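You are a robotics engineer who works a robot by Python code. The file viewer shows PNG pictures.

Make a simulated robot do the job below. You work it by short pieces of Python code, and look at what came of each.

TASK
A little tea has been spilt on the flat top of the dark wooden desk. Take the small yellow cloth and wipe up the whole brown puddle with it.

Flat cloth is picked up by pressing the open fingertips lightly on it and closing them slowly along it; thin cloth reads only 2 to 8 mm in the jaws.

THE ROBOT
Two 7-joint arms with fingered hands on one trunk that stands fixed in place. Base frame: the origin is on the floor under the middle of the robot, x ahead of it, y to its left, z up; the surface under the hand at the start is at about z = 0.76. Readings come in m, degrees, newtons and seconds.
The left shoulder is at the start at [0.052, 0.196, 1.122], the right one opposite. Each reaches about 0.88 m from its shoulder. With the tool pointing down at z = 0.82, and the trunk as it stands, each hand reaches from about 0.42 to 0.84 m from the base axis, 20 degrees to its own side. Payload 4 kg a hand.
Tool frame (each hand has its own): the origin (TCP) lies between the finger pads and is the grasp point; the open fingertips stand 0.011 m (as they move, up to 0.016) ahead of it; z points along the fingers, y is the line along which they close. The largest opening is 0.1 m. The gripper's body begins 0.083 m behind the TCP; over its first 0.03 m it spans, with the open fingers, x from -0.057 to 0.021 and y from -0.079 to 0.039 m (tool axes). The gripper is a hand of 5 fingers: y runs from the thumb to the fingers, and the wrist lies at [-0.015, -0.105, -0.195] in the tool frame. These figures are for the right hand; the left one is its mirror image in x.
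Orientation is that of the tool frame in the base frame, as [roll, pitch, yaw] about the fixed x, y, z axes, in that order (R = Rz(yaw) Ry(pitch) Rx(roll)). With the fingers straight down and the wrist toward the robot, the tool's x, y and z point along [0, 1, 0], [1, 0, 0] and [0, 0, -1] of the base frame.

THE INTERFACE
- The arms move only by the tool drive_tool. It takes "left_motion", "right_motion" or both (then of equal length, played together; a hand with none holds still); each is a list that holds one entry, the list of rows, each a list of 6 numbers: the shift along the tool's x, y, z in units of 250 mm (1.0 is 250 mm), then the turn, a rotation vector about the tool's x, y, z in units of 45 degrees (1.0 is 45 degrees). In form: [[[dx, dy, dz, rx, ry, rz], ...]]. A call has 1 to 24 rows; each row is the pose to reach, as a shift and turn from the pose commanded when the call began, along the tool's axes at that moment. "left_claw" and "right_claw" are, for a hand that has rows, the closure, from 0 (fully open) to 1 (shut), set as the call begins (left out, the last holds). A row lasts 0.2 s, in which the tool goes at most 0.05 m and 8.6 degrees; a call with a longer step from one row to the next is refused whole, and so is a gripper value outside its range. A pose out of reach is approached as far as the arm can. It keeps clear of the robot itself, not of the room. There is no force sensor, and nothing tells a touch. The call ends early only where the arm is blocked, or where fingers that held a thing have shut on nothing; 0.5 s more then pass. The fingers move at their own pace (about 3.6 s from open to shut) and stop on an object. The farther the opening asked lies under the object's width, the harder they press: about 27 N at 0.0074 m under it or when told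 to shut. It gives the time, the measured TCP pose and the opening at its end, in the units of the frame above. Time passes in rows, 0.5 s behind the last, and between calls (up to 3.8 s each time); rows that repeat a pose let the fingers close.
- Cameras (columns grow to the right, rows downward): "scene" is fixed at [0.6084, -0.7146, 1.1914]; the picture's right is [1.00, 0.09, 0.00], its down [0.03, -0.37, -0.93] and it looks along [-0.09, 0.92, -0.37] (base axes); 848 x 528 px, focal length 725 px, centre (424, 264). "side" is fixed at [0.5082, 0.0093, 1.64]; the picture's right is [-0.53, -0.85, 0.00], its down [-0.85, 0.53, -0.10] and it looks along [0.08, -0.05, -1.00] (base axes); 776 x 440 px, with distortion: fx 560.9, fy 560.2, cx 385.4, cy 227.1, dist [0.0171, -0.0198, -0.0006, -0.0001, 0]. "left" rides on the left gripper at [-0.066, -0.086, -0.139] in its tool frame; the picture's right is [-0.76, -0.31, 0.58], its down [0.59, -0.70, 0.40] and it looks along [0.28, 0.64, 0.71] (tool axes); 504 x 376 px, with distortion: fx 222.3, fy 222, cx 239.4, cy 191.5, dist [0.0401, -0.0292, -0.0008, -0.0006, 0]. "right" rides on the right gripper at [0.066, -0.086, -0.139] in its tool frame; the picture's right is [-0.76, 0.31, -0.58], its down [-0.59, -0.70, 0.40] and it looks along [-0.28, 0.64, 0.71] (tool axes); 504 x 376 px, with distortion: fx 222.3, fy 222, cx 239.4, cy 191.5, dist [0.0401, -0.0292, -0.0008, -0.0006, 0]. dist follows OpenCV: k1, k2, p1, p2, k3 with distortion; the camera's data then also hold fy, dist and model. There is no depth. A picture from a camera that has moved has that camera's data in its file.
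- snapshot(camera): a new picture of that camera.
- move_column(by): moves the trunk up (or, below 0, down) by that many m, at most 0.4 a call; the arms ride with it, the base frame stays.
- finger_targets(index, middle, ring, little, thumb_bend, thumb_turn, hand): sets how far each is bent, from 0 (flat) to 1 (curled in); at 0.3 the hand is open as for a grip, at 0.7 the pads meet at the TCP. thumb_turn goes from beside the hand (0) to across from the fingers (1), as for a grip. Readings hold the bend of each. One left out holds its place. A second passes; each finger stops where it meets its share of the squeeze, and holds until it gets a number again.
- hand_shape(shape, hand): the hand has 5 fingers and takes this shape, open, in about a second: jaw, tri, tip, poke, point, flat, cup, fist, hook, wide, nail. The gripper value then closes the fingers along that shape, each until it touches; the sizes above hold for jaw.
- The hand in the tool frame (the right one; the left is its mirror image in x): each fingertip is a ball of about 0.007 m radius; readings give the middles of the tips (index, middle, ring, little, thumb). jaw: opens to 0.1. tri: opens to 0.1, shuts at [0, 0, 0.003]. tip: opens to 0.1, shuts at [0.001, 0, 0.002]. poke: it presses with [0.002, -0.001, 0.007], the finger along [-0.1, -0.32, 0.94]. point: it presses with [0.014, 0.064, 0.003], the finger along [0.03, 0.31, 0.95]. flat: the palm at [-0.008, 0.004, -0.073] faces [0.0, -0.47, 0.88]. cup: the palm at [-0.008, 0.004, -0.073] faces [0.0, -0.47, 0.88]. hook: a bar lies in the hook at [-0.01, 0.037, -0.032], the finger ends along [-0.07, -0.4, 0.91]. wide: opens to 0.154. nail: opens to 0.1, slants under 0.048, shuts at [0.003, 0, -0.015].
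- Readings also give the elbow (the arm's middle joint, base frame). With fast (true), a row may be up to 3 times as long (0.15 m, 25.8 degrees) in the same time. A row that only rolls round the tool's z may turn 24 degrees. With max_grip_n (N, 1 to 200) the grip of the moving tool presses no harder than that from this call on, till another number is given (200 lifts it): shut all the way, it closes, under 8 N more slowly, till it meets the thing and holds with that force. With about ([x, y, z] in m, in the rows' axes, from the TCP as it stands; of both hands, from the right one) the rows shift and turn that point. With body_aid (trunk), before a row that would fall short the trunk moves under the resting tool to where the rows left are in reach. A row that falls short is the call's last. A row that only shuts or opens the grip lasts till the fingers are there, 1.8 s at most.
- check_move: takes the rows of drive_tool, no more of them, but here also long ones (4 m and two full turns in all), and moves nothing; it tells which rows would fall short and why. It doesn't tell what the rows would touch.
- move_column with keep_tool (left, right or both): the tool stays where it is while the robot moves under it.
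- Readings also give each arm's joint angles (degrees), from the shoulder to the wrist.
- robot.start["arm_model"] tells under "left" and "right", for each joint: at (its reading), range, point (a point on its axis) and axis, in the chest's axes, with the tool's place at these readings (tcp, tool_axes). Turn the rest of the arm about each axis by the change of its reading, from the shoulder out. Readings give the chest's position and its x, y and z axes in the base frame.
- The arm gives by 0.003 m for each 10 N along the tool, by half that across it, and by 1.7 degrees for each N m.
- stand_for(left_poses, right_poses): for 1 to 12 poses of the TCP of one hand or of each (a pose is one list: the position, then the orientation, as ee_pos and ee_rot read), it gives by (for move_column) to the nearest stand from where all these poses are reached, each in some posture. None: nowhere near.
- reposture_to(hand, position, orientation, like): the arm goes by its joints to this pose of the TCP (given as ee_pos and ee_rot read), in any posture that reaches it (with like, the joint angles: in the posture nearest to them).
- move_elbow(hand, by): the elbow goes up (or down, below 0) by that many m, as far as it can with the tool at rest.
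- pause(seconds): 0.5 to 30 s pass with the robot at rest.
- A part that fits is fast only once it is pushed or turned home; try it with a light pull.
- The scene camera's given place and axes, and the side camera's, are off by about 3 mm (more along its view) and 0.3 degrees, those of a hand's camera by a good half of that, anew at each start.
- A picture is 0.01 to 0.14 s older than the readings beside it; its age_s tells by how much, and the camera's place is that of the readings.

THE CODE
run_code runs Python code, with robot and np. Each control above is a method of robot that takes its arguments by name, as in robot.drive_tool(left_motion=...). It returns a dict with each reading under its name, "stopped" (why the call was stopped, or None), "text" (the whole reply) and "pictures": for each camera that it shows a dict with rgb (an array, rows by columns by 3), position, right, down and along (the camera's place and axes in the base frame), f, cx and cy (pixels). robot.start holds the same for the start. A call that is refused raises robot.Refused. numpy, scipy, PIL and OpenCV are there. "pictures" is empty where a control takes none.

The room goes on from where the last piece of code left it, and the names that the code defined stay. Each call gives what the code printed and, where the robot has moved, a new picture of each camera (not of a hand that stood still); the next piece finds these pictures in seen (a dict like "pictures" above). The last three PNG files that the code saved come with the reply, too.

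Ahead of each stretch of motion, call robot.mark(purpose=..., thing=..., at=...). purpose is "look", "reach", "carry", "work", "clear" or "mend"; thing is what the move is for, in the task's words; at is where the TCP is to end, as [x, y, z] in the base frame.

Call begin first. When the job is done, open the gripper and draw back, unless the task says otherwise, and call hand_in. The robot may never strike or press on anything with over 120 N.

Request:
begin()

```text
The code runs in /workdir/runs/start0.
time_s: 0.0
left_ee_pos: [0.5265, 0.2187, 0.9759]
left_ee_rot: [179.9, 0.0, 90.0]
left_grip_width: 0.0999
left_shape: jaw
left_bend: [0.3, 0.3, 0.3, 0.3, 0.3, 0.98]
left_fingertips: [[-0.0056, 0.0548, -0.0003], [0.0111, 0.0569, 0.0046], [0.028, 0.058, -0.0002], [0.0431, 0.0527, -0.0207], [-0.0001, -0.0578, 0.0034]]
left_joint angles: [48.8, 31.1, -14.4, 121.9, 35.3, -115.0, 30.1]
left_elbow: [0.2768, 0.3674, 0.9226]
right_ee_pos: [0.5348, -0.3054, 0.9859]
right_ee_rot: [-180.0, 0.0, 90.0]
right_grip_width: 0.1
right_shape: jaw
right_bend: [0.3, 0.3, 0.3, 0.3, 0.3, 0.98]
right_fingertips: [[0.0059, 0.0543, -0.001], [-0.011, 0.0566, 0.0038], [-0.0279, 0.0569, 0.0003], [-0.0433, 0.0532, -0.0208], [-0.0005, -0.0581, 0.003]]
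right_joint angles: [52.8, 57.2, -23.0, 116.1, 56.2, -94.8, 34.2]
right_elbow: [0.2162, -0.4784, 1.0055]
trunk travel left (down, up): [-0.32, 0.426]
chest position: [0.0333, 0.0008, 1.1233]
chest axes: [[0.9943, -0.0002, -0.1068], [0.0002, 1.0, 0.0], [0.1068, -0.0001, 0.9943]]
at 0 s; pictures: scene, right, left, side
```

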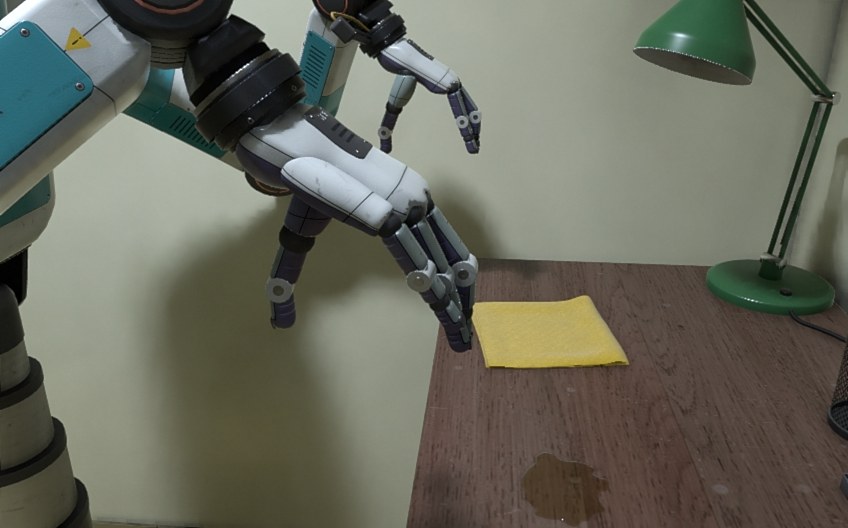

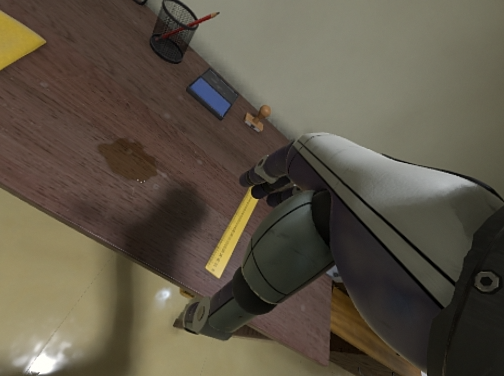

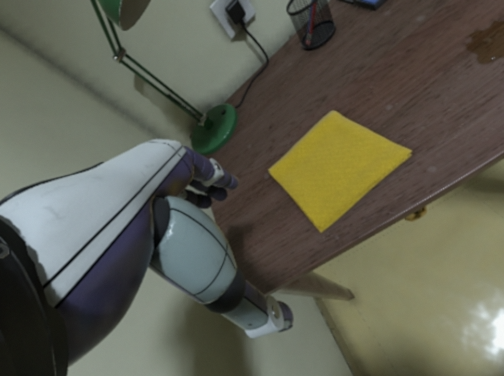

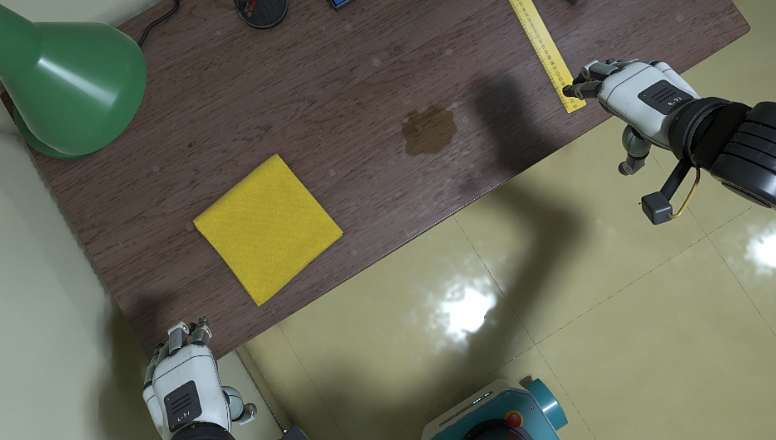

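```python
import numpy as np, cv2
from PIL import Image
print(robot.start.keys())
P=robot.start['pictures']
for k,v in P.items():
    print(k,{a:(b if a!='rgb' else b.shape) for a,b in v.items()})
def ray(p,u,v):
    fx=p['f']; fy=p.get('fy',fx)
    K=np.array([[fx,0,p['cx']],[0,fy,p['cy']],[0,0,1]])
    d=np.array(p.get('dist',[0]*5),float)
    x,y=cv2.undistortPoints(np.array([[[u,v]]],float),K,d)[0,0]
    r=np.array(p['right'])*x+np.array(p['down'])*y+np.array(p['along'])
    return np.array(p['position']),r/np.linalg.norm(r)
def onz(p,u,v,z=0.76):
    o,r=ray(p,u,v); return o+r*(z-o[2])/r[2]
def proj(p,X):
    X=np.atleast_2d(np.array(X,float))-np.array(p['position'])
    R=np.array([p['right'],p['down'],p['along']])
    fx=p['f']; fy=p.get('fy',fx)
    K=np.array([[fx,0,p['cx']],[0,fy,p['cy']],[0,0,1]])
    d=np.array(p.get('dist',[0]*5),float)
    return cv2.projectPoints(X@R.T,np.zeros(3),np.zeros(3),K,d)[0][:,0]
def tri(rs):
    A=np.zeros((3,3));b=np.zeros(3)
    for o,r in rs:
        M=np.eye(3)-np.outer(r,r);A+=M;b+=M@o
    X=np.linalg.solve(A,b)
    return X,[float(np.linalg.norm(np.cross(X-o,r))) for o,r in rs]
def crop(p,box,s,name):
    im=Image.fromarray(p['rgb']).crop(box); im=im.resize((im.width*s,im.height*s),Image.BICUBIC); im.save(name)
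crop(P['side'],(170,70,490,330),4,'a.png')
crop(P['scene'],(400,240,720,528),4,'b.png')
crop(P['left'],(220,0,504,280),4,'c.png')
print(robot.start['arm_model'])
```

```text
dict_keys(['stopped', 'text', 'time_s', 'left_ee_pos', 'left_ee_rot', 'left_grip_width', 'left_shape', 'left_bend', 'left_fingertips', 'left_joint angles', 'left_elbow', 'right_ee_pos', 'right_ee_rot', 'right_grip_width', 'right_shape', 'right_bend', 'right_fingertips', 'right_joint angles', 'right_elbow', 'trunk travel left (down, up)', 'chest position', 'chest axes', 'pictures', 'arm_model'])
scene {'position': array([ 0.6084, -0.7146,  1.1914]), 'right': array([0.9956, 0.0933, 0.    ]), 'down': array([ 0.0347, -0.37  , -0.9284]), 'along': array([-0.0866,  0.9243, -0.3716]), 'f': 725.3, 'cx': 424.0, 'cy': 264.0, 'age_s': 0.108, 'rgb': (528, 848, 3)}
right {'position': array([ 0.4479, -0.2413,  1.1244]), 'right': array([ 0.3091, -0.7547,  0.5788]), 'down': array([-0.7024, -0.5914, -0.3961]), 'along': array([ 0.6412, -0.2842, -0.7129]), 'f': 222.3, 'cx': 239.4, 'cy': 191.5, 'fy': 222.0, 'dist': array([ 0.0401, -0.0292, -0.0008, -0.0006,  0.    ]), 'model': 'radial', 'age_s': 0.035, 'rgb': (376, 504, 3)}
left {'position': array([0.4414, 0.1515, 1.1158]), 'right': array([-0.3071, -0.756 , -0.578 ]), 'down': array([-0.7032,  0.5895, -0.3974]), 'along': array([ 0.6412,  0.2844, -0.7127]), 'f': 222.3, 'cx': 239.4, 'cy': 191.5, 'fy': 222.0, 'dist': array([ 0.0401, -0.0292, -0.0008, -0.0006,  0.    ]), 'model': 'radial', 'age_s': 0.039, 'rgb': (376, 504, 3)}
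side {'position': array([0.5082, 0.0093, 1.64  ]), 'right': array([-0.5282, -0.8491,  0.    ]), 'down': array([-0.8451,  0.5257, -0.0975]), 'along': array([ 0.0828, -0.0515, -0.9952]), 'f': 560.9, 'cx': 385.4, 'cy': 227.1, 'fy': 560.2, 'dist': array([ 0.0171, -0.0198, -0.0006, -0.0001,  0.    ]), 'model': 'radial', 'age_s': 0.069, 'rgb': (440, 776, 3)}
{'left': {'at': [48.76, 31.13, -14.38, 121.94, 35.25, -115.04, 30.07], 'range': [[-66.0, 170.0], [-23.0, 147.0], [-147.0, 147.0], [2.0, 144.0], [-164.0, 164.0], [-115.0, 115.0], [-172.0, 172.0]], 'point': [[0.0195, 0.1253, 0.0003], [0.0195, 0.1962, 0.0003], [0.0858, 0.2495, -0.0578], [0.2628, 0.3672, -0.1737], [0.32, 0.3311, -0.0923], [0.3809, 0.2333, 0.0898], [0.4185, 0.2333, 0.0496]], 'axis': [[0.0, -1.0, 0.0], [0.6589, 0.0, 0.7522], [-0.6439, -0.517, 0.564], [0.213, -0.8292, -0.5168], [-0.2829, 0.454, -0.8449], [-0.3658, -0.8654, -0.3425], [-0.6836, 0.0001, 0.7299]], 'slides': [False, False, False, False, False, False, False], 'tcp': [0.5063, 0.2183, -0.0929], 'tool_axes': [[0.0002, 1.0, 0.0], [0.9943, -0.0002, 0.1067], [0.1067, 0.0, -0.9943]]}, 'right': {'at': [52.77, 57.17, -22.98, 116.12, 56.21, -94.83, 34.16], 'range': [[-66.0, 170.0], [-23.0, 147.0], [-147.0, 147.0], [2.0, 144.0], [-164.0, 164.0], [-115.0, 115.0], [-172.0, 172.0]], 'point': [[0.0195, -0.1252, 0.0003], [0.0195, -0.1961, 0.0003], [0.064, -0.2827, -0.0335], [0.1926, -0.4781, -0.096], [0.2705, -0.4414, -0.0344], [0.3878, -0.3208, 0.1002], [0.4254, -0.3208, 0.06]], 'axis': [[0.0, -1.0, 0.0], [-0.6046, 0.0, -0.7965], [0.4319, -0.8403, -0.3278], [-0.3802, -0.4992, 0.7787], [0.5443, 0.5599, 0.6247], [0.4101, -0.8272, 0.3842], [0.6835, -0.0002, -0.73]], 'slides': [False, False, False, False, False, False, False], 'tcp': [0.5131, -0.3059, -0.0825], 'tool_axes':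 [[-0.0003, 1.0, -0.0005], [0.9943, 0.0003, 0.1065], [0.1065, -0.0005, -0.9943]]}}
at 0 s; pictures: a.png, b.png, c.png
```

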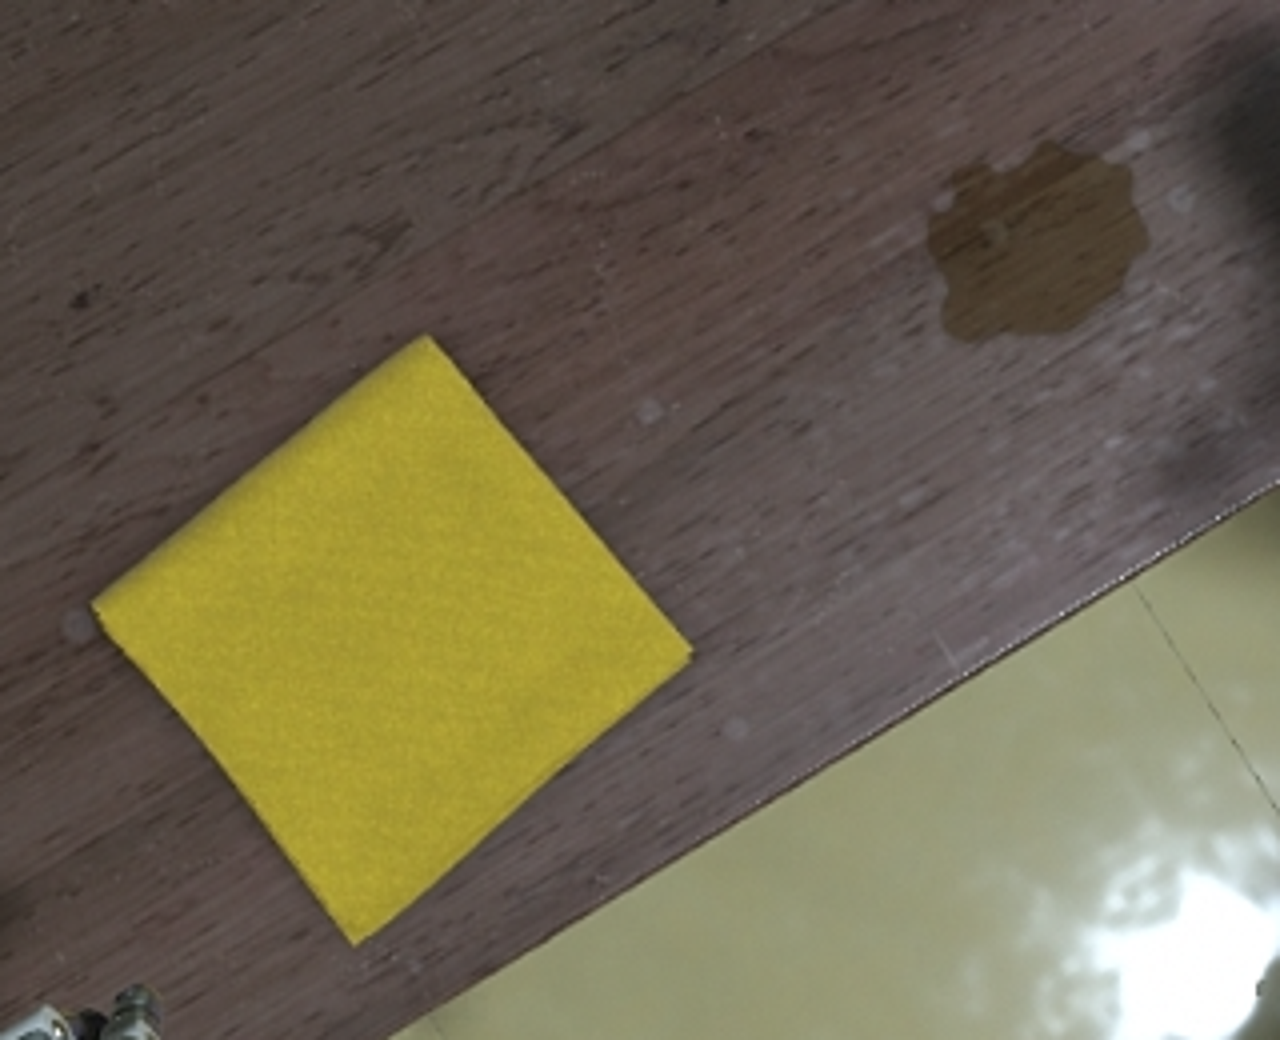

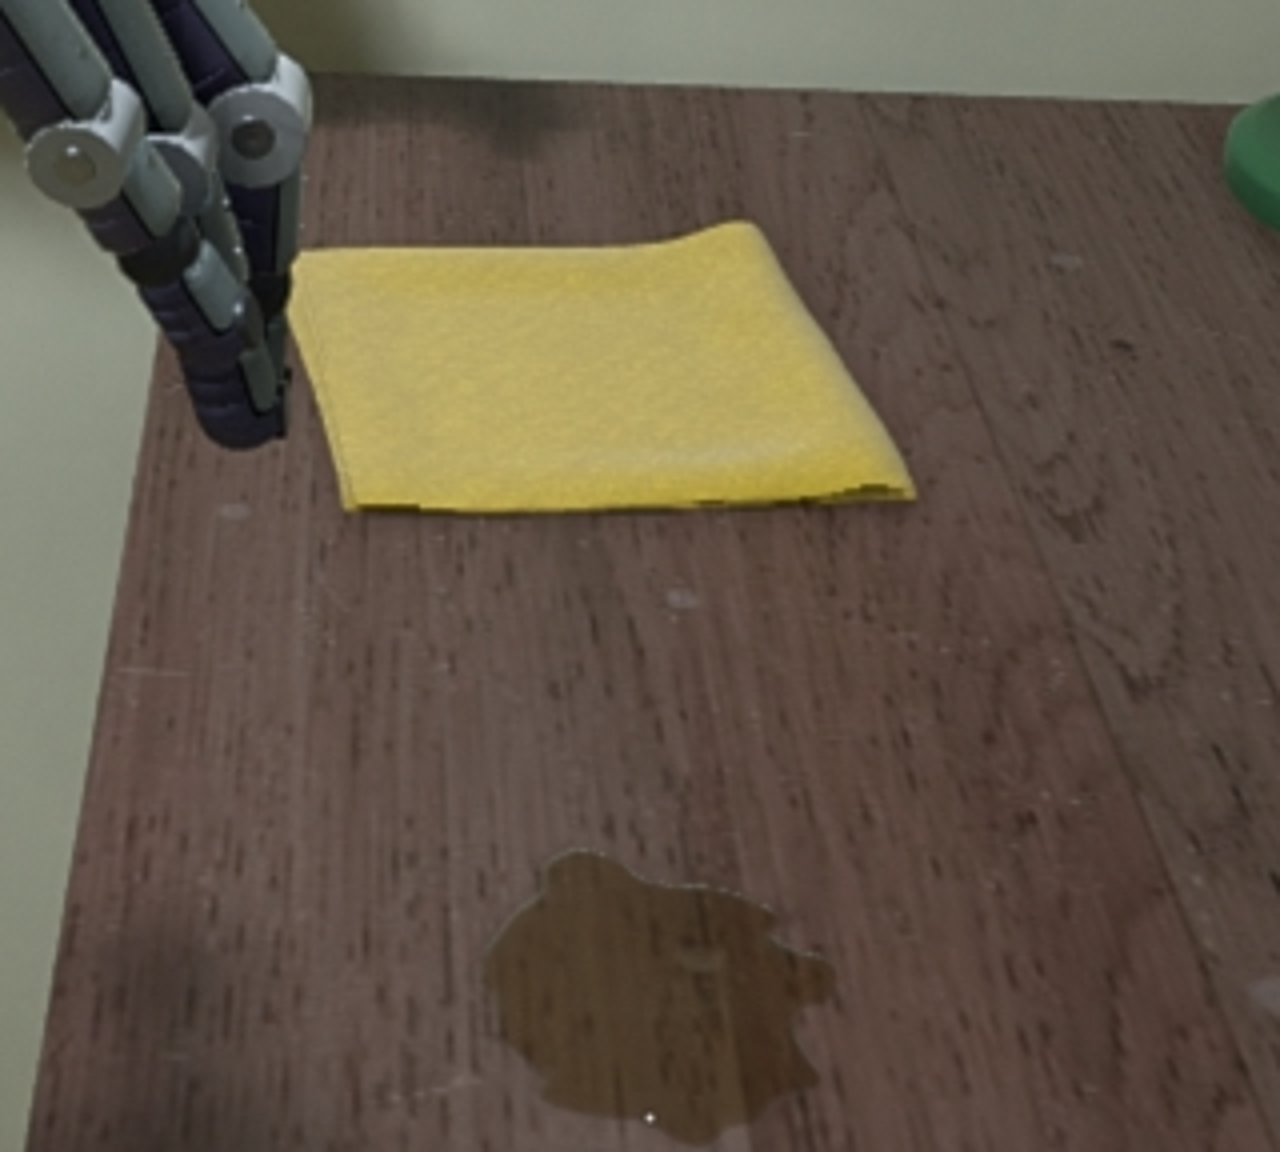

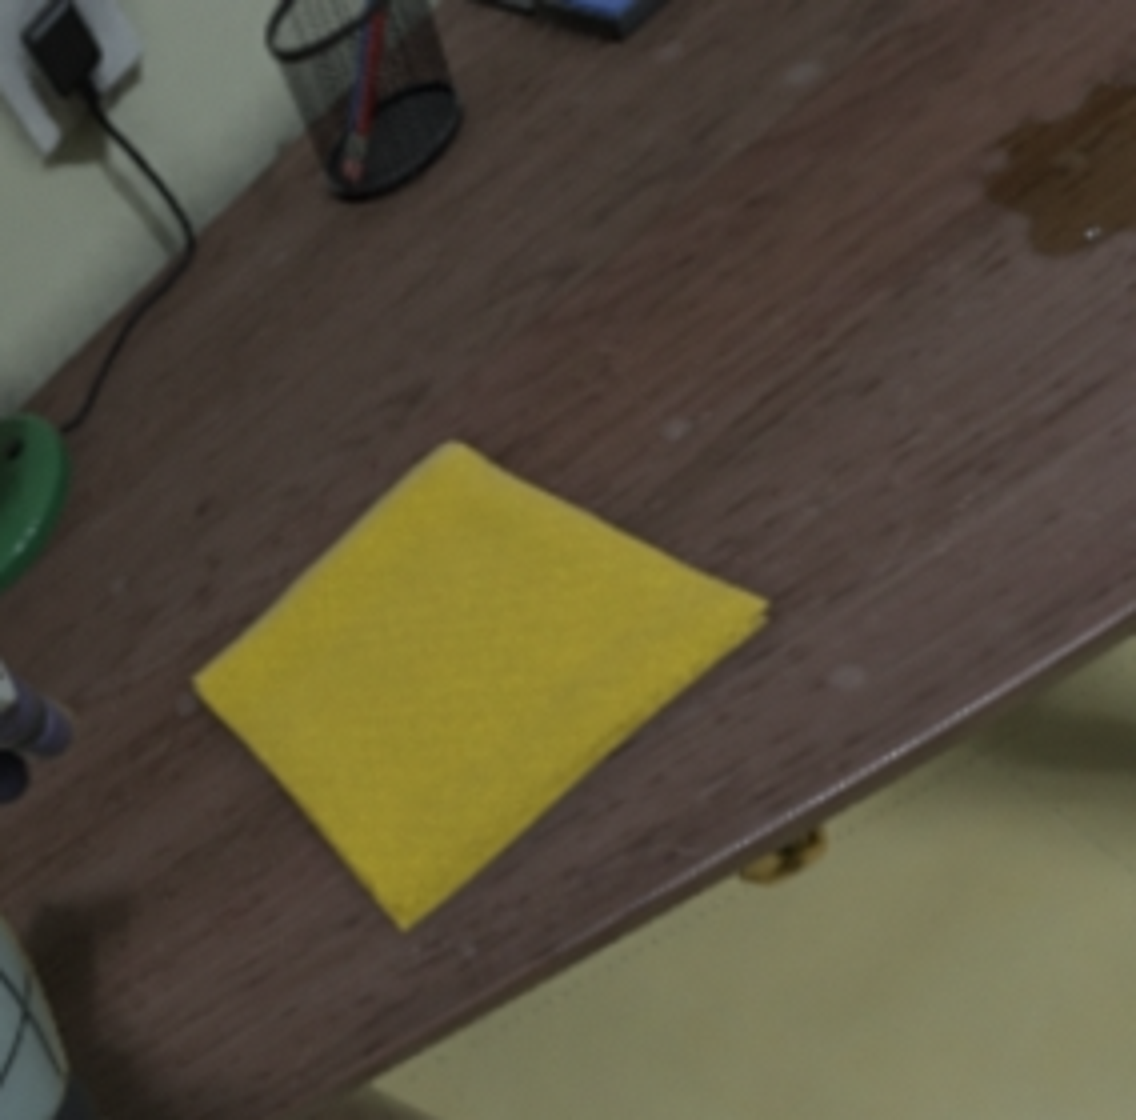

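```python
def A(u,v): return ray(P['side'],170+(u+.5)/4-.5,70+(v+.5)/4-.5)
def B(u,v): return ray(P['scene'],400+(u+.5)/4-.5,240+(v+.5)/4-.5)
def C(u,v): return ray(P['left'],220+(u+.5)/4-.5,0+(v+.5)/4-.5)
np.set_printoptions(precision=4,suppress=True)
for n,rs in dict(s1=[A(651,409),B(681,598),C(677,429)],s2=[A(736,729),B(233,511),C(848,677)],
  c_nr=[A(692,653),B(346,510),C(767,612)],c_fr=[A(428,335),B(914,494),C(455,441)],c_fl=[A(93,605),B(750,222),C(194,682)],c_nl=[A(356,945),B(292,255),C(405,930)]).items():
    print(n,tri(rs),tri(rs[:2])[0],tri(rs[1:])[0])
def oz(r,z=0.76): o,d=r; return o+d*(z-o[2])/d[2]
for uv in [(927,240),(965,168),(1047,141),(1128,168),(1149,240),(1075,330),(965,342)]:
    print('pud',oz(A(*uv)))
for uv in [(400,1035),(1275,485)]: print('edge',oz(A(*uv)))
for uv in [(568,112),(586,105),(512,0)]: print('ruler',onz(P['side'],*uv))
print('cup',onz(P['side'],262,10),'pad',onz(P['side'],338,8))
def ortho(p,z=0.76,x0=.45,x1=1.0,y0=-.45,y1=.45,s=1400):
    xs=np.linspace(x1,x0,int((x1-x0)*s)+1); ys=np.linspace(y1,y0,int((y1-y0)*s)+1)
    Y,X=np.meshgrid(ys,xs)
    uv=proj(p,np.c_[X.ravel(),Y.ravel(),np.full(X.size,z)]).reshape(X.shape+(2,)).astype(np.float32)
    im=cv2.remap(p['rgb'],uv[...,0],uv[...,1],cv2.INTER_CUBIC)
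    for x in np.arange(np.ceil(x0*20)/20,x1+1e-6,.05):
        r=int(round((x1-x)*s)); cv2.putText(im,'%.2f'%x,(2,r),0,.4,(255,255,255),1)
        for y in np.arange(np.ceil(y0*20)/20,y1+1e-6,.05):
            c=int(round((y1-y)*s)); cv2.circle(im,(c,r),1,(0,255,255),-1)
    for y in np.arange(np.ceil(y0*20)/20,y1+1e-6,.05):
        cv2.putText(im,'%.2f'%y,(int((y1-y)*s)-14,im.shape[0]-4),0,.4,(255,255,255),1)
    return im
Image.fromarray(ortho(P['side'])).save('a.png')
Image.fromarray(ortho(P['scene'])).save('b.png')
```

```text
s1 (array([ 0.7018, -0.0111,  0.7651]), [0.0018751796915167222, 0.0024141269114421916, 0.0005716667895857198]) [ 0.702  -0.0112  0.7655] [ 0.703  -0.0112  0.765 ]
s2 (array([0.5764, 0.026 , 0.7653]), [0.0023127895679297245, 0.0023164645889567842, 0.000748492116999937]) [0.5764 0.0269 0.7645] [0.5776 0.0253 0.7653]
c_nr (array([0.6101, 0.0253, 0.7679]), [0.0017510179357304396, 0.0013871794703567417, 0.0004927268948710647]) [0.6099 0.0258 0.7673] [0.611  0.025  0.7678]
c_fr (array([0.773 , 0.0468, 0.7683]), [0.0024018070426962954, 0.0034351485706619316, 0.002100514219886148]) [0.7739 0.0481 0.7682] [0.7742 0.0457 0.7684]
c_fl (array([0.7447, 0.211 , 0.7798]), [0.0004996816344004719, 0.002595994043163861, 0.002537136027852431]) [0.7454 0.2111 0.7813] [0.7448 0.2106 0.7799]
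c_nl (array([0.5841, 0.1935, 0.7688]), [0.003987222669016543, 0.006570164472715042, 0.003083525131066247]) [0.5853 0.1945 0.7694] [0.5862 0.1931 0.7684]
pud [ 0.7013 -0.141   0.76  ]
pud [ 0.7183 -0.1696  0.76  ]
pud [ 0.7103 -0.2036  0.76  ]
pud [ 0.6837 -0.2252  0.76  ]
pud [ 0.6543 -0.2165  0.76  ]
pud [ 0.639  -0.1717  0.76  ]
pud [ 0.6581 -0.1318  0.76  ]
edge [0.5421 0.1992 0.76  ]
edge [ 0.5442 -0.2054  0.76  ]
ruler [ 0.5844 -0.3833  0.76  ]
ruler [ 0.5787 -0.4141  0.76  ]
ruler [ 0.7893 -0.4095  0.76  ]
cup [ 0.9907 -0.0535  0.76  ] pad [ 0.9282 -0.1607  0.76  ]
at 0 s; pictures: a.png, b.png
```

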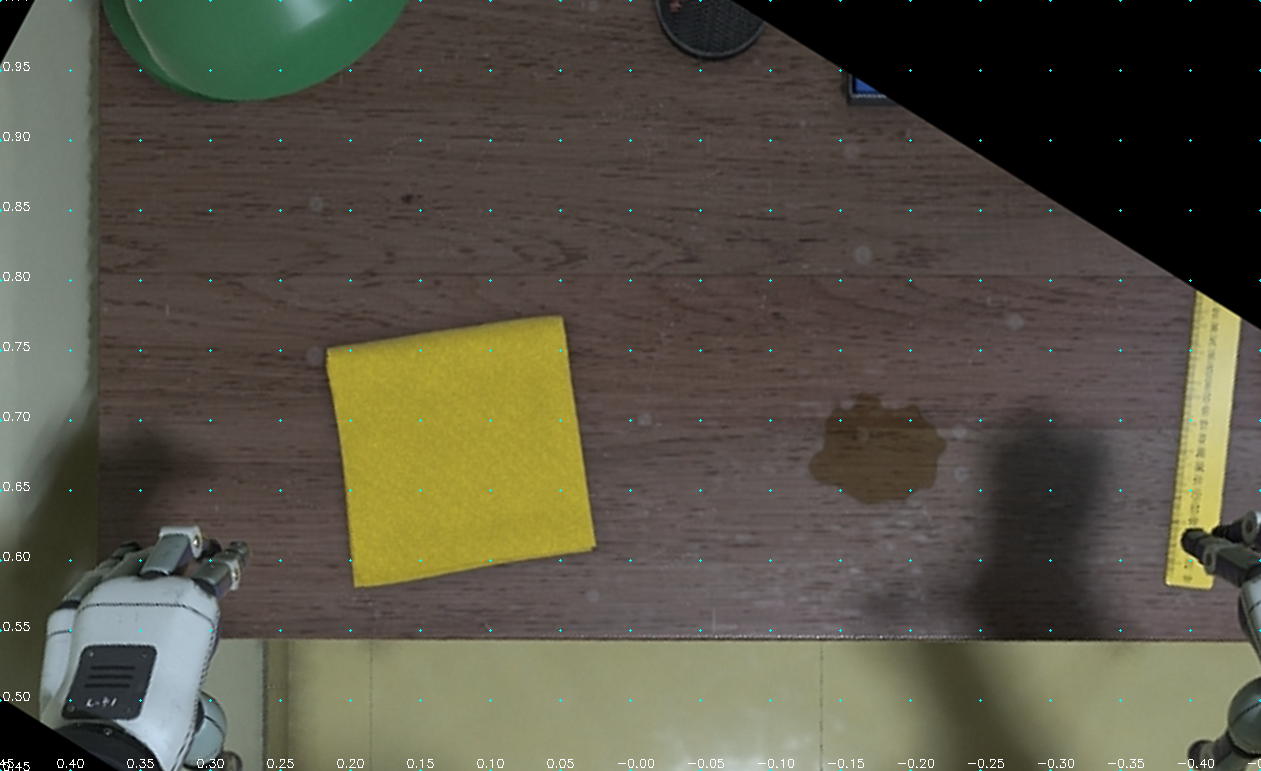

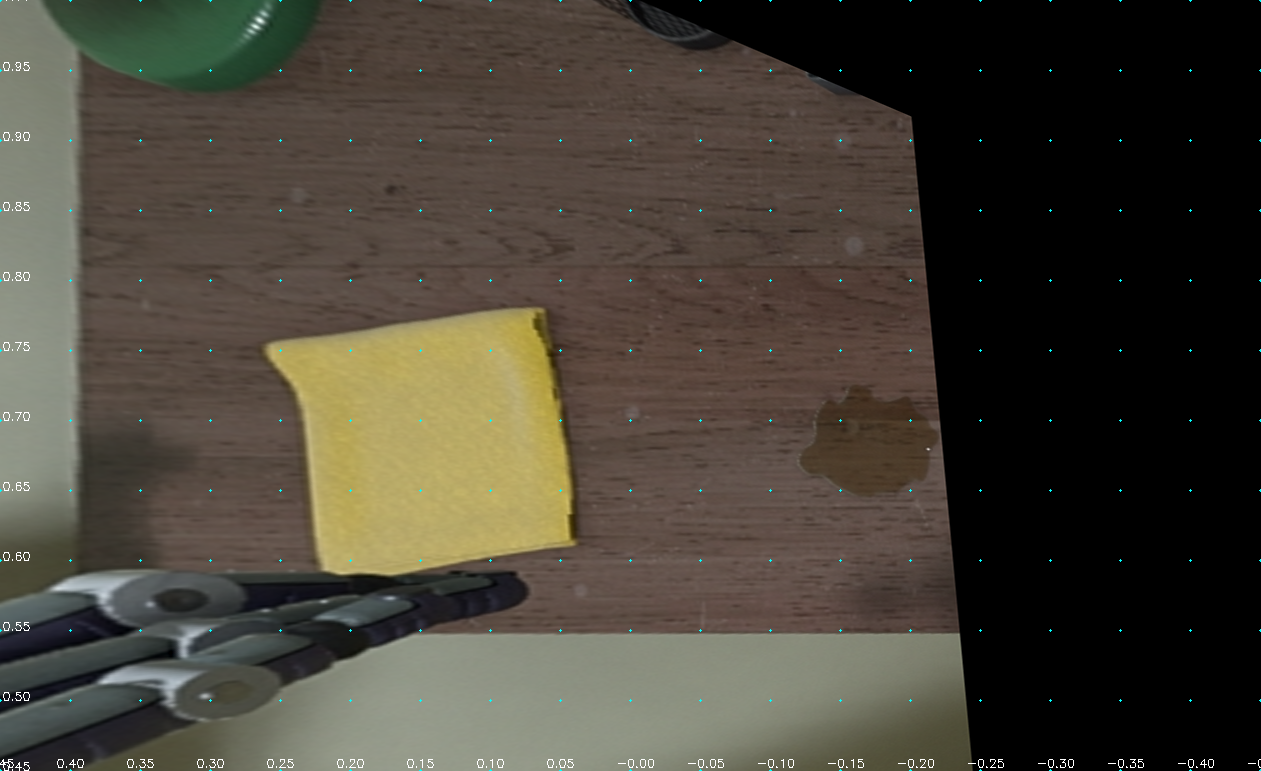

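```python
from scipy.spatial.transform import Rotation as Rot, Slerp
def snap(c,n=1):
    ps=[robot.snapshot(camera=c)['pictures'][c] for _ in range(n)]
    p=dict(ps[0]); p['rgb']=np.mean([q['rgb'] for q in ps],0).round().astype(np.uint8); return p
P0={c:snap(c,4) for c in ['scene','side','left','right']}
crop(P0['scene'],(460,280,640,380),8,'a.png')
crop(P0['left'],(255,100,425,240),8,'b.png')
ims=[ortho(P0[c],0.765,.52,.95,-.32,.26,1200) for c in ['side','scene','left','right']]
Image.fromarray(np.vstack([np.hstack(ims[:2]),np.hstack(ims[2:])])).save('c.png')
def RM(e): return Rot.from_euler('xyz',e,degrees=True)
def rows(p0,R0,poses):
    return [[list(map(float,np.r_[R0.inv().apply(np.array(p)-p0)/.25,(R0.inv()*R).as_rotvec(degrees=True)/45])) for p,R in poses]]
cp=np.array(robot.start['right_ee_pos']); cR=RM(robot.start['right_ee_rot'])
for yaw in [90,98,110]:
    R=RM([180,0,yaw])
    r=robot.check_move(right_motion=rows(cp,cR,[([.678,.13,.83],R),([.678,.13,.775],R),([.678,.13,.88],R),([.68,-.1,.78],R),([.72,-.25,.78],R),([.64,-.25,.78],R)]))
    print(yaw,r['text'])
```

```text
90 every row is in reach
right fingertips at the last pose, as now bent (base frame): [[0.694, -0.245, 0.781], [0.696, -0.262, 0.777], [0.696, -0.279, 0.781], [0.692, -0.294, 0.802], [0.581, -0.251, 0.778]]
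98 every row is in reach
right fingertips at the last pose, as now bent (base frame): [[0.693, -0.237, 0.781], [0.697, -0.254, 0.777], [0.699, -0.27, 0.781], [0.697, -0.286, 0.802], [0.581, -0.259, 0.778]]
110 every row is in reach
right fingertips at the last pose, as now bent (base frame): [[0.689, -0.226, 0.781], [0.696, -0.241, 0.777], [0.702, -0.257, 0.781], [0.703, -0.273, 0.802], [0.584, -0.27, 0.778]]
at 0 s; pictures: scene, side, a.png, b.png, c.png
```

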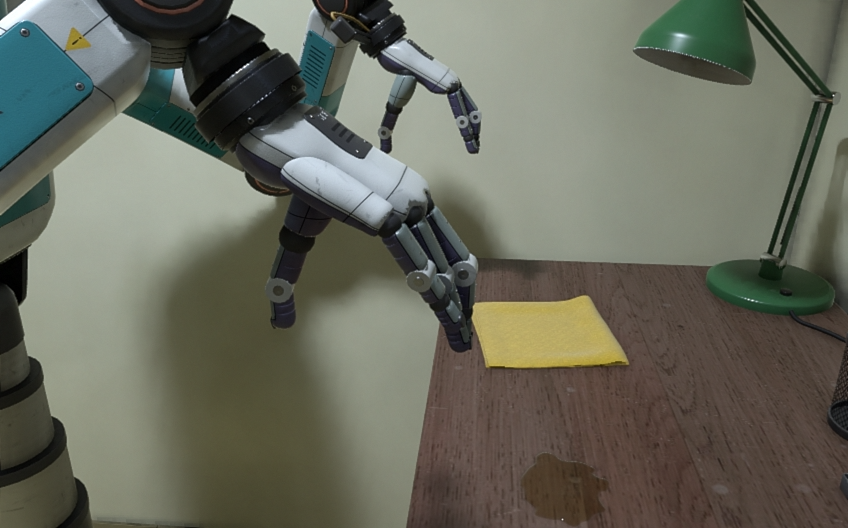

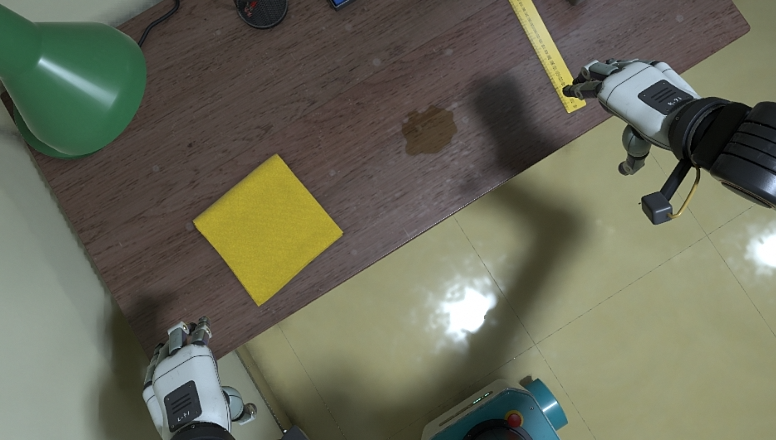

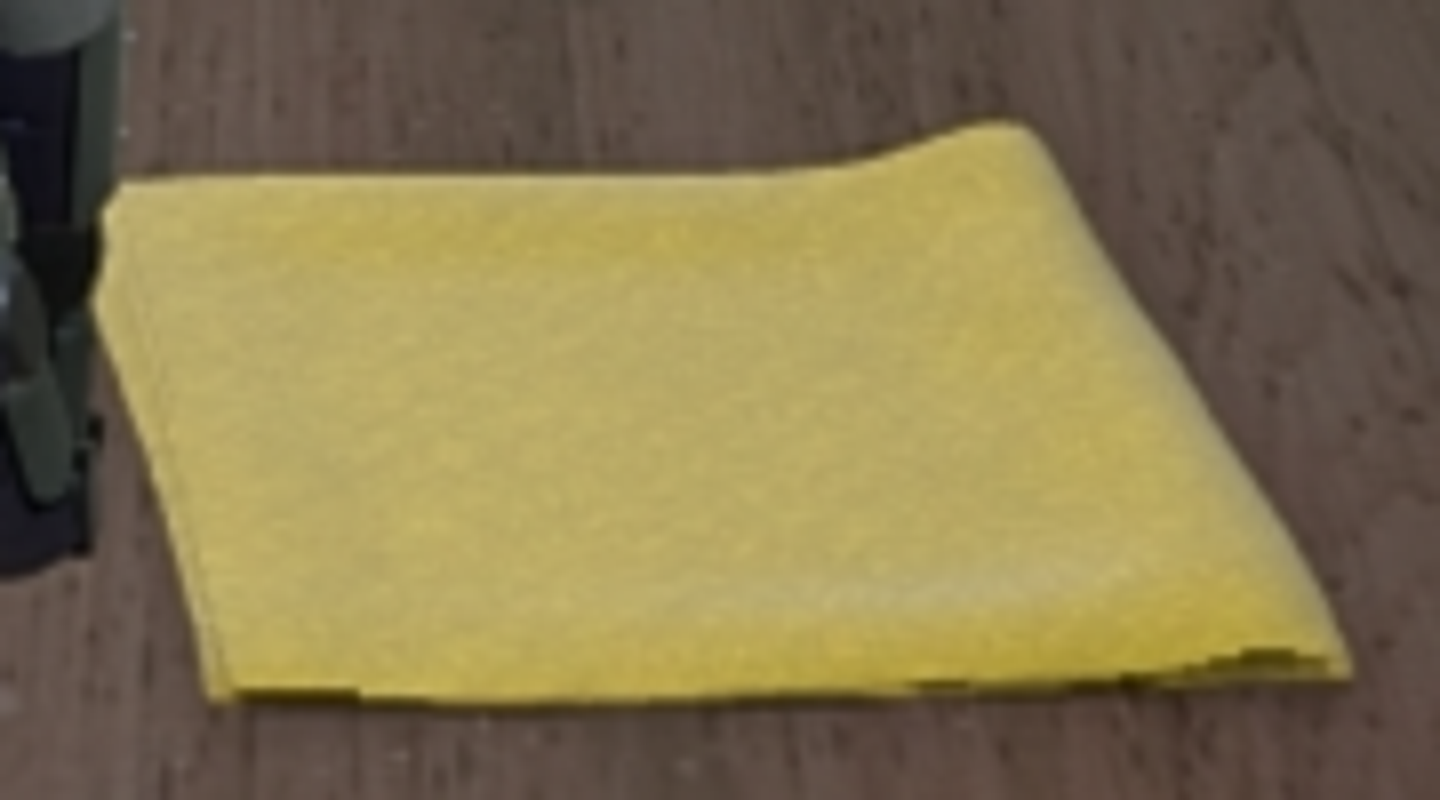

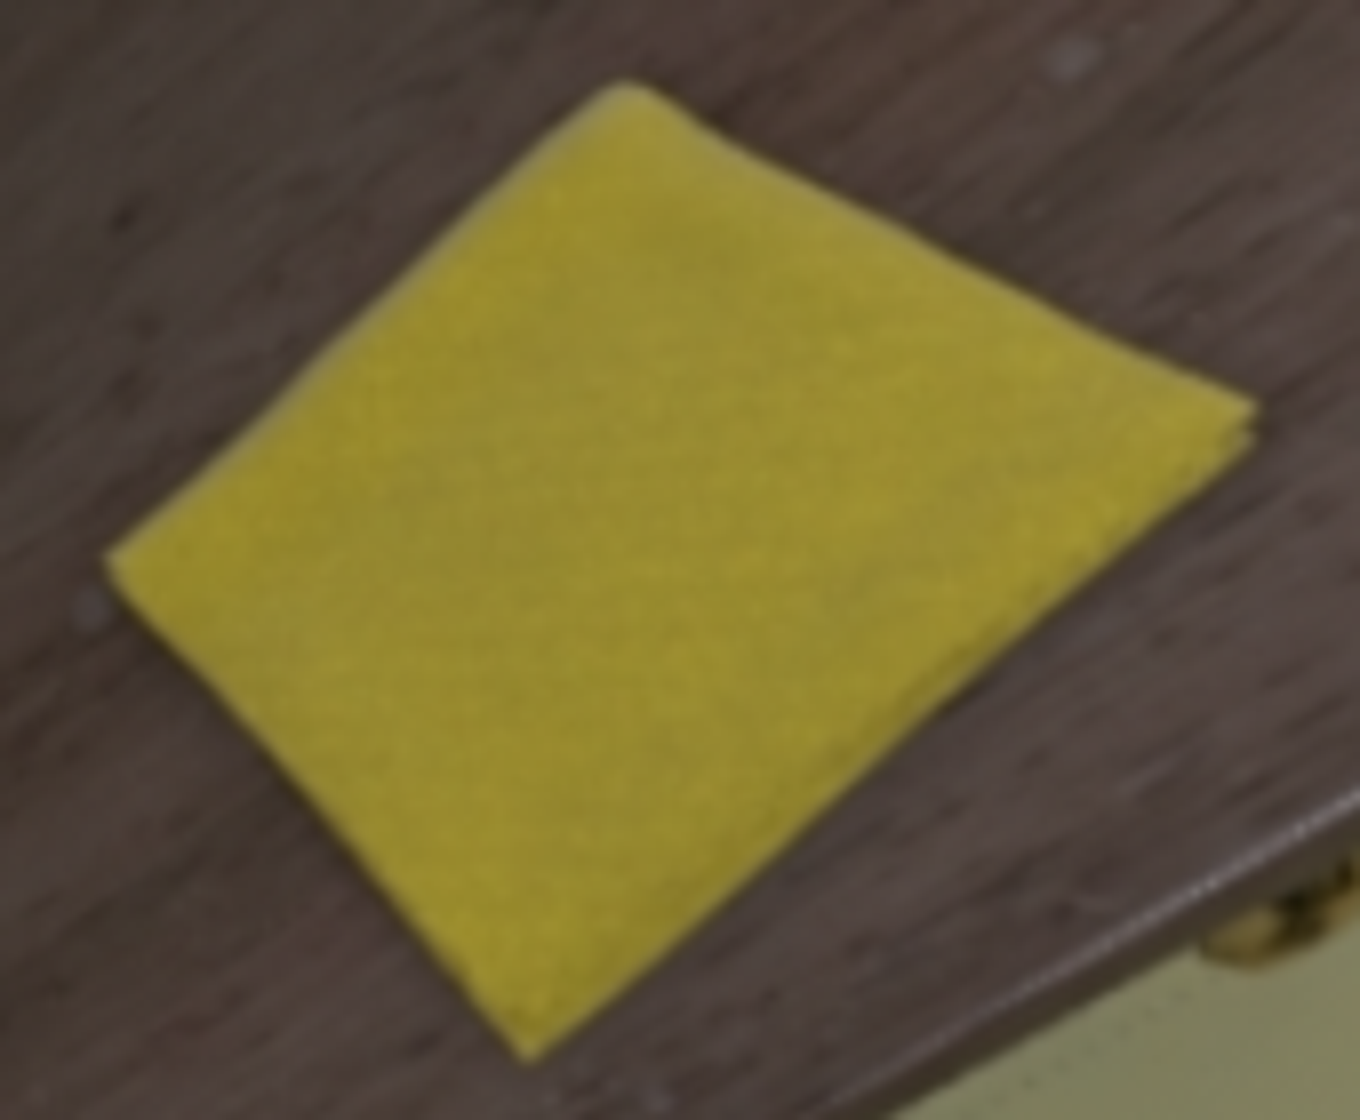

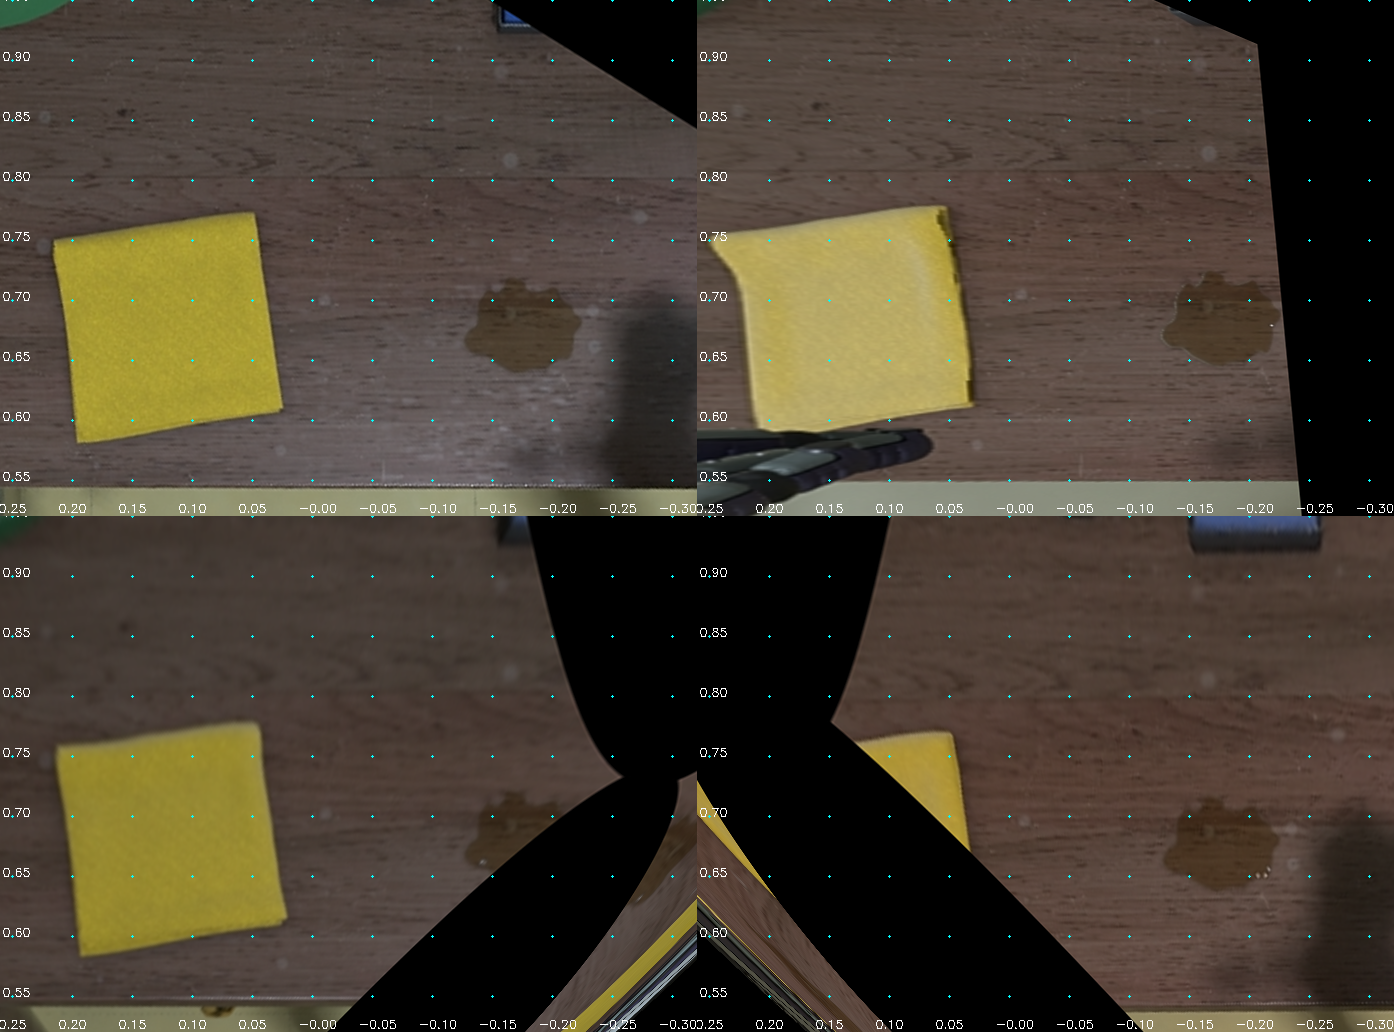

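```python
def show(r):
    for k in ['stopped','time_s','right_ee_pos','right_ee_rot','right_grip_width','right_bend','right_fingertips','right_joint angles','right_elbow','left_ee_pos']:
        print(k,r.get(k))
def drive(poses,claw=None,**kw):
    global cp,cR,last
    a=dict(right_motion=rows(cp,cR,poses),**kw)
    if claw is not None: a['right_claw']=claw
    last=robot.drive_tool(**a)
    cp=np.array(poses[-1][0],float); cR=poses[-1][1]
    print('cmd',cp); show(last)
    return last
def ease(n,a=0.25):
    t=(np.arange(n)+.5)/n; v=np.minimum(1,np.minimum(t,1-t)/a); return np.cumsum(v)/v.sum()
def bez(pts,n,R1=None,a=0.25):
    pts=np.array(pts,float); t=np.linspace(0,1,400)[:,None]
    q=[p[None,:]+0*t for p in pts]
    while len(q)>1: q=[(1-t)*q[i]+t*q[i+1] for i in range(len(q)-1)]
    q=q[0]; s=np.r_[0,np.cumsum(np.linalg.norm(np.diff(q,axis=0),axis=1))]; s/=s[-1]
    sl=Slerp([0,1],Rot.concatenate([cR,R1 if R1 is not None else cR]))
    return [(np.array([np.interp(u,s,q[:,k]) for k in range(3)]),sl(min(u,1))) for u in ease(n,a)]
RG=RM([180,0,120]); g=np.array([0.675,0.119,0.815])
ps=bez([cp,[0.665,0.03,0.90],g],14,RG)
print(max(np.linalg.norm(ps[i+1][0]-ps[i][0]) for i in range(len(ps)-1)))
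chk=robot.check_move(right_motion=rows(cp,cR,ps))['text']; print(chk)
if chk.startswith('every row'):
    robot.mark(purpose='reach',thing='small yellow cloth',at=[0.675,0.119,0.78])
    drive(ps,0.15); print(last['text'])
```

```text
0.045681062831778904
every row is in reach
right fingertips at the last pose, as now bent (base frame): [[0.718, 0.151, 0.815], [0.729, 0.137, 0.811], [0.737, 0.123, 0.816], [0.741, 0.108, 0.837], [0.624, 0.089, 0.813]]
cmd [0.675 0.119 0.815]
stopped None
time_s 3.4
right_ee_pos [0.675, 0.1187, 0.8151]
right_ee_rot [-179.6, 0.1, 119.8]
right_grip_width 0.085
right_bend [0.36, 0.36, 0.36, 0.36, 0.35, 0.98]
right_fingertips [[0.0067, 0.0489, 0.0023], [-0.0105, 0.0491, 0.0031], [-0.0266, 0.0495, 0.0009], [-0.0435, 0.0491, -0.0178], [0.0001, -0.0501, 0.0028]]
right_joint angles [67.3, -1.9, -55.1, 58.6, 35.1, -65.7, 18.4]
right_elbow [0.3608, -0.1616, 0.9737]
left_ee_pos [0.5263, 0.2188, 0.9761]
time_s: 3.4
left_ee_pos: [0.5263, 0.2188, 0.9761]
left_ee_rot: [-180.0, 0.0, 90.0]
left_grip_width: 0.0999
left_shape: jaw
left_bend: [0.3, 0.3, 0.3, 0.3, 0.3, 0.98]
left_fingertips: [[-0.0056, 0.0548, -0.0003], [0.0111, 0.0569, 0.0046], [0.028, 0.058, -0.0002], [0.0431, 0.0527, -0.0207], [-0.0001, -0.0578, 0.0034]]
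left_joint angles: [48.8, 31.1, -14.4, 122.0, 35.3, -115.2, 30.1]
left_elbow: [0.2804, 0.3654, 0.9239]
right_ee_pos: [0.675, 0.1187, 0.8151]
right_ee_rot: [-179.6, 0.1, 119.8]
right_grip_width: 0.085
right_shape: jaw
right_bend: [0.36, 0.36, 0.36, 0.36, 0.35, 0.98]
right_fingertips: [[0.0067, 0.0489, 0.0023], [-0.0105, 0.0491, 0.0031], [-0.0266, 0.0495, 0.0009], [-0.0435, 0.0491, -0.0178], [0.0001, -0.0501, 0.0028]]
right_joint angles: [67.3, -1.9, -55.1, 58.6, 35.1, -65.7, 18.4]
right_elbow: [0.3608, -0.1616, 0.9737]
right joints allow a turn about the tool's z of: [60.0, -40.0]
trunk travel left (down, up): [-0.32, 0.426]
chest position: [0.0334, 0.0009, 1.1231]
chest axes: [[0.9943, -0.0001, -0.107], [0.0001, 1.0, -0.0001], [0.107, 0.0001, 0.9943]]
at 3 s; pictures: scene, right, side
```

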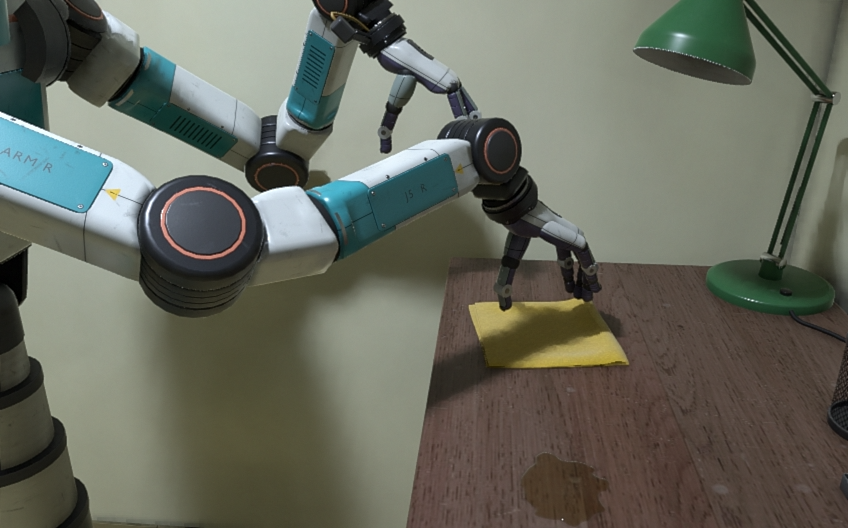

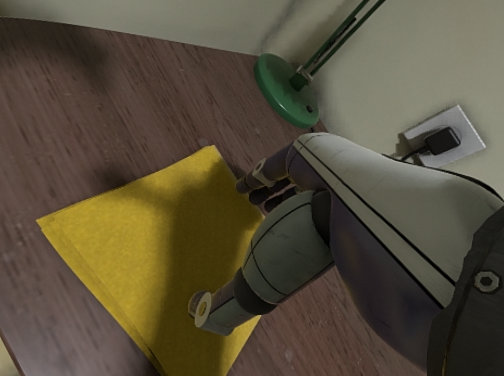

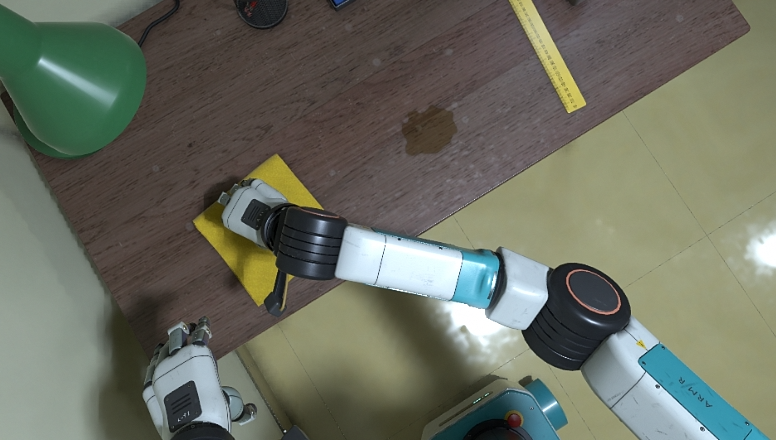

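```python
P1=snap('right',4)
def orth0(p,z,x0,x1,y0,y1,s=1000):
    xs=np.linspace(x1,x0,int(round((x1-x0)*s))+1); ys=np.linspace(y1,y0,int(round((y1-y0)*s))+1)
    Y,X=np.meshgrid(ys,xs)
    W=np.c_[X.ravel(),Y.ravel(),np.full(X.size,z)]
    uv=proj(p,W).reshape(X.shape+(2,)).astype(np.float32)
    d=W-p['position']; cs=(d@p['along']/np.linalg.norm(d,axis=1)).reshape(X.shape)
    h,w=p['rgb'].shape[:2]
    ok=(cs>0.56)&(uv[...,0]>1)&(uv[...,0]<w-2)&(uv[...,1]>1)&(uv[...,1]<h-2)
    im=cv2.remap(p['rgb'],uv[...,0],uv[...,1],cv2.INTER_CUBIC).astype(np.float32)
    ok&=~((im[...,1]-im[...,2])>30)
    gq=np.log(im.mean(2)+5); gq=cv2.GaussianBlur(gq,(0,0),1.2)-cv2.GaussianBlur(gq,(0,0),5)
    return gq,ok
cams=[P0['side'],P0['scene'],P0['left'],P0['right'],P1]; mount=[0,1,2,3,3]
Z=0.765;X0,X1,Y0,Y1=.555,.93,-.36,.37
O=[orth0(p,Z,X0,X1,Y0,Y1) for p in cams]
obs=[];h=22;m=10
for r in range(h+m,O[0][0].shape[0]-h-m,20):
  for c in range(h+m,O[0][0].shape[1]-h-m,20):
    if not O[0][1][r-h-m:r+h+m+1,c-h-m:c+h+m+1].all(): continue
    T=O[0][0][r-h:r+h+1,c-h:c+h+1]
    for k in range(1,5):
        if not O[k][1][r-h-m:r+h+m+1,c-h-m:c+h+m+1].all(): continue
        S=cv2.matchTemplate(O[k][0][r-h-m:r+h+m+1,c-h-m:c+h+m+1],T,cv2.TM_CCOEFF_NORMED)
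        i,j=np.unravel_index(S.argmax(),S.shape)
        if S[i,j]<.7 or min(i,j)==0 or max(i,j)==2*m: continue
        di=.5*(S[i-1,j]-S[i+1,j])/(S[i-1,j]-2*S[i,j]+S[i+1,j]); dj=.5*(S[i,j-1]-S[i,j+1])/(S[i,j-1]-2*S[i,j]+S[i,j+1])
        a=np.array([X1-r/1000,Y1-c/1000,Z]); b=a-np.array([i+di-m,j+dj-m,0])/1000
        obs.append((k,a,b))
print([sum(o[0]==k for o in obs) for k in range(5)])
from scipy.optimize import least_squares
def corr(k,W,x):
    p=cams[k]; R=np.array([p['right'],p['down'],p['along']]); q=x[1+6*mount[k]:7+6*mount[k]]
    d=Rot.from_rotvec(q[3:]@R).apply(W-p['position']); o=p['position']+q[:3]@R
    return o+d*((x[0]-o[2])/d[:,2])[:,None]
sig=np.concatenate([np.array([.003,.003,.005,.005,.005,.005])*f for f in (1,1,.6,.6)])
G={k:(np.array([o[1] for o in obs if o[0]==k]),np.array([o[2] for o in obs if o[0]==k])) for k in range(1,5)}
def res(x): return np.concatenate([((corr(0,a,x)-corr(k,b,x))[:,:2]/.001).ravel() for k,(a,b) in G.items() if len(a)]+[x[1:]/sig])
s=least_squares(res,np.r_[Z,np.zeros(24)],loss='soft_l1',x_scale=.001)
print(s.x[0],np.sqrt(np.linalg.inv(s.jac.T@s.jac)[0,0]),s.x[1:].reshape(4,6),np.std(s.fun))
crop(P1,(0,120,300,376),4,'a.png')
```

```text
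[0, 266, 156, 234, 90]
0.7625933742458192 0.0018706173854627739 [[-0.0003 -0.0005  0.0006 -0.0012  0.0016 -0.0042]
 [-0.0055 -0.0005  0.0038 -0.0039 -0.0001 -0.0007]
 [-0.0014  0.0028 -0.0028 -0.0038  0.0028  0.0012]
 [-0.0003  0.0005  0.0007 -0.     -0.0007  0.0051]] 0.24135743748517688
at 3 s; pictures: a.png
```

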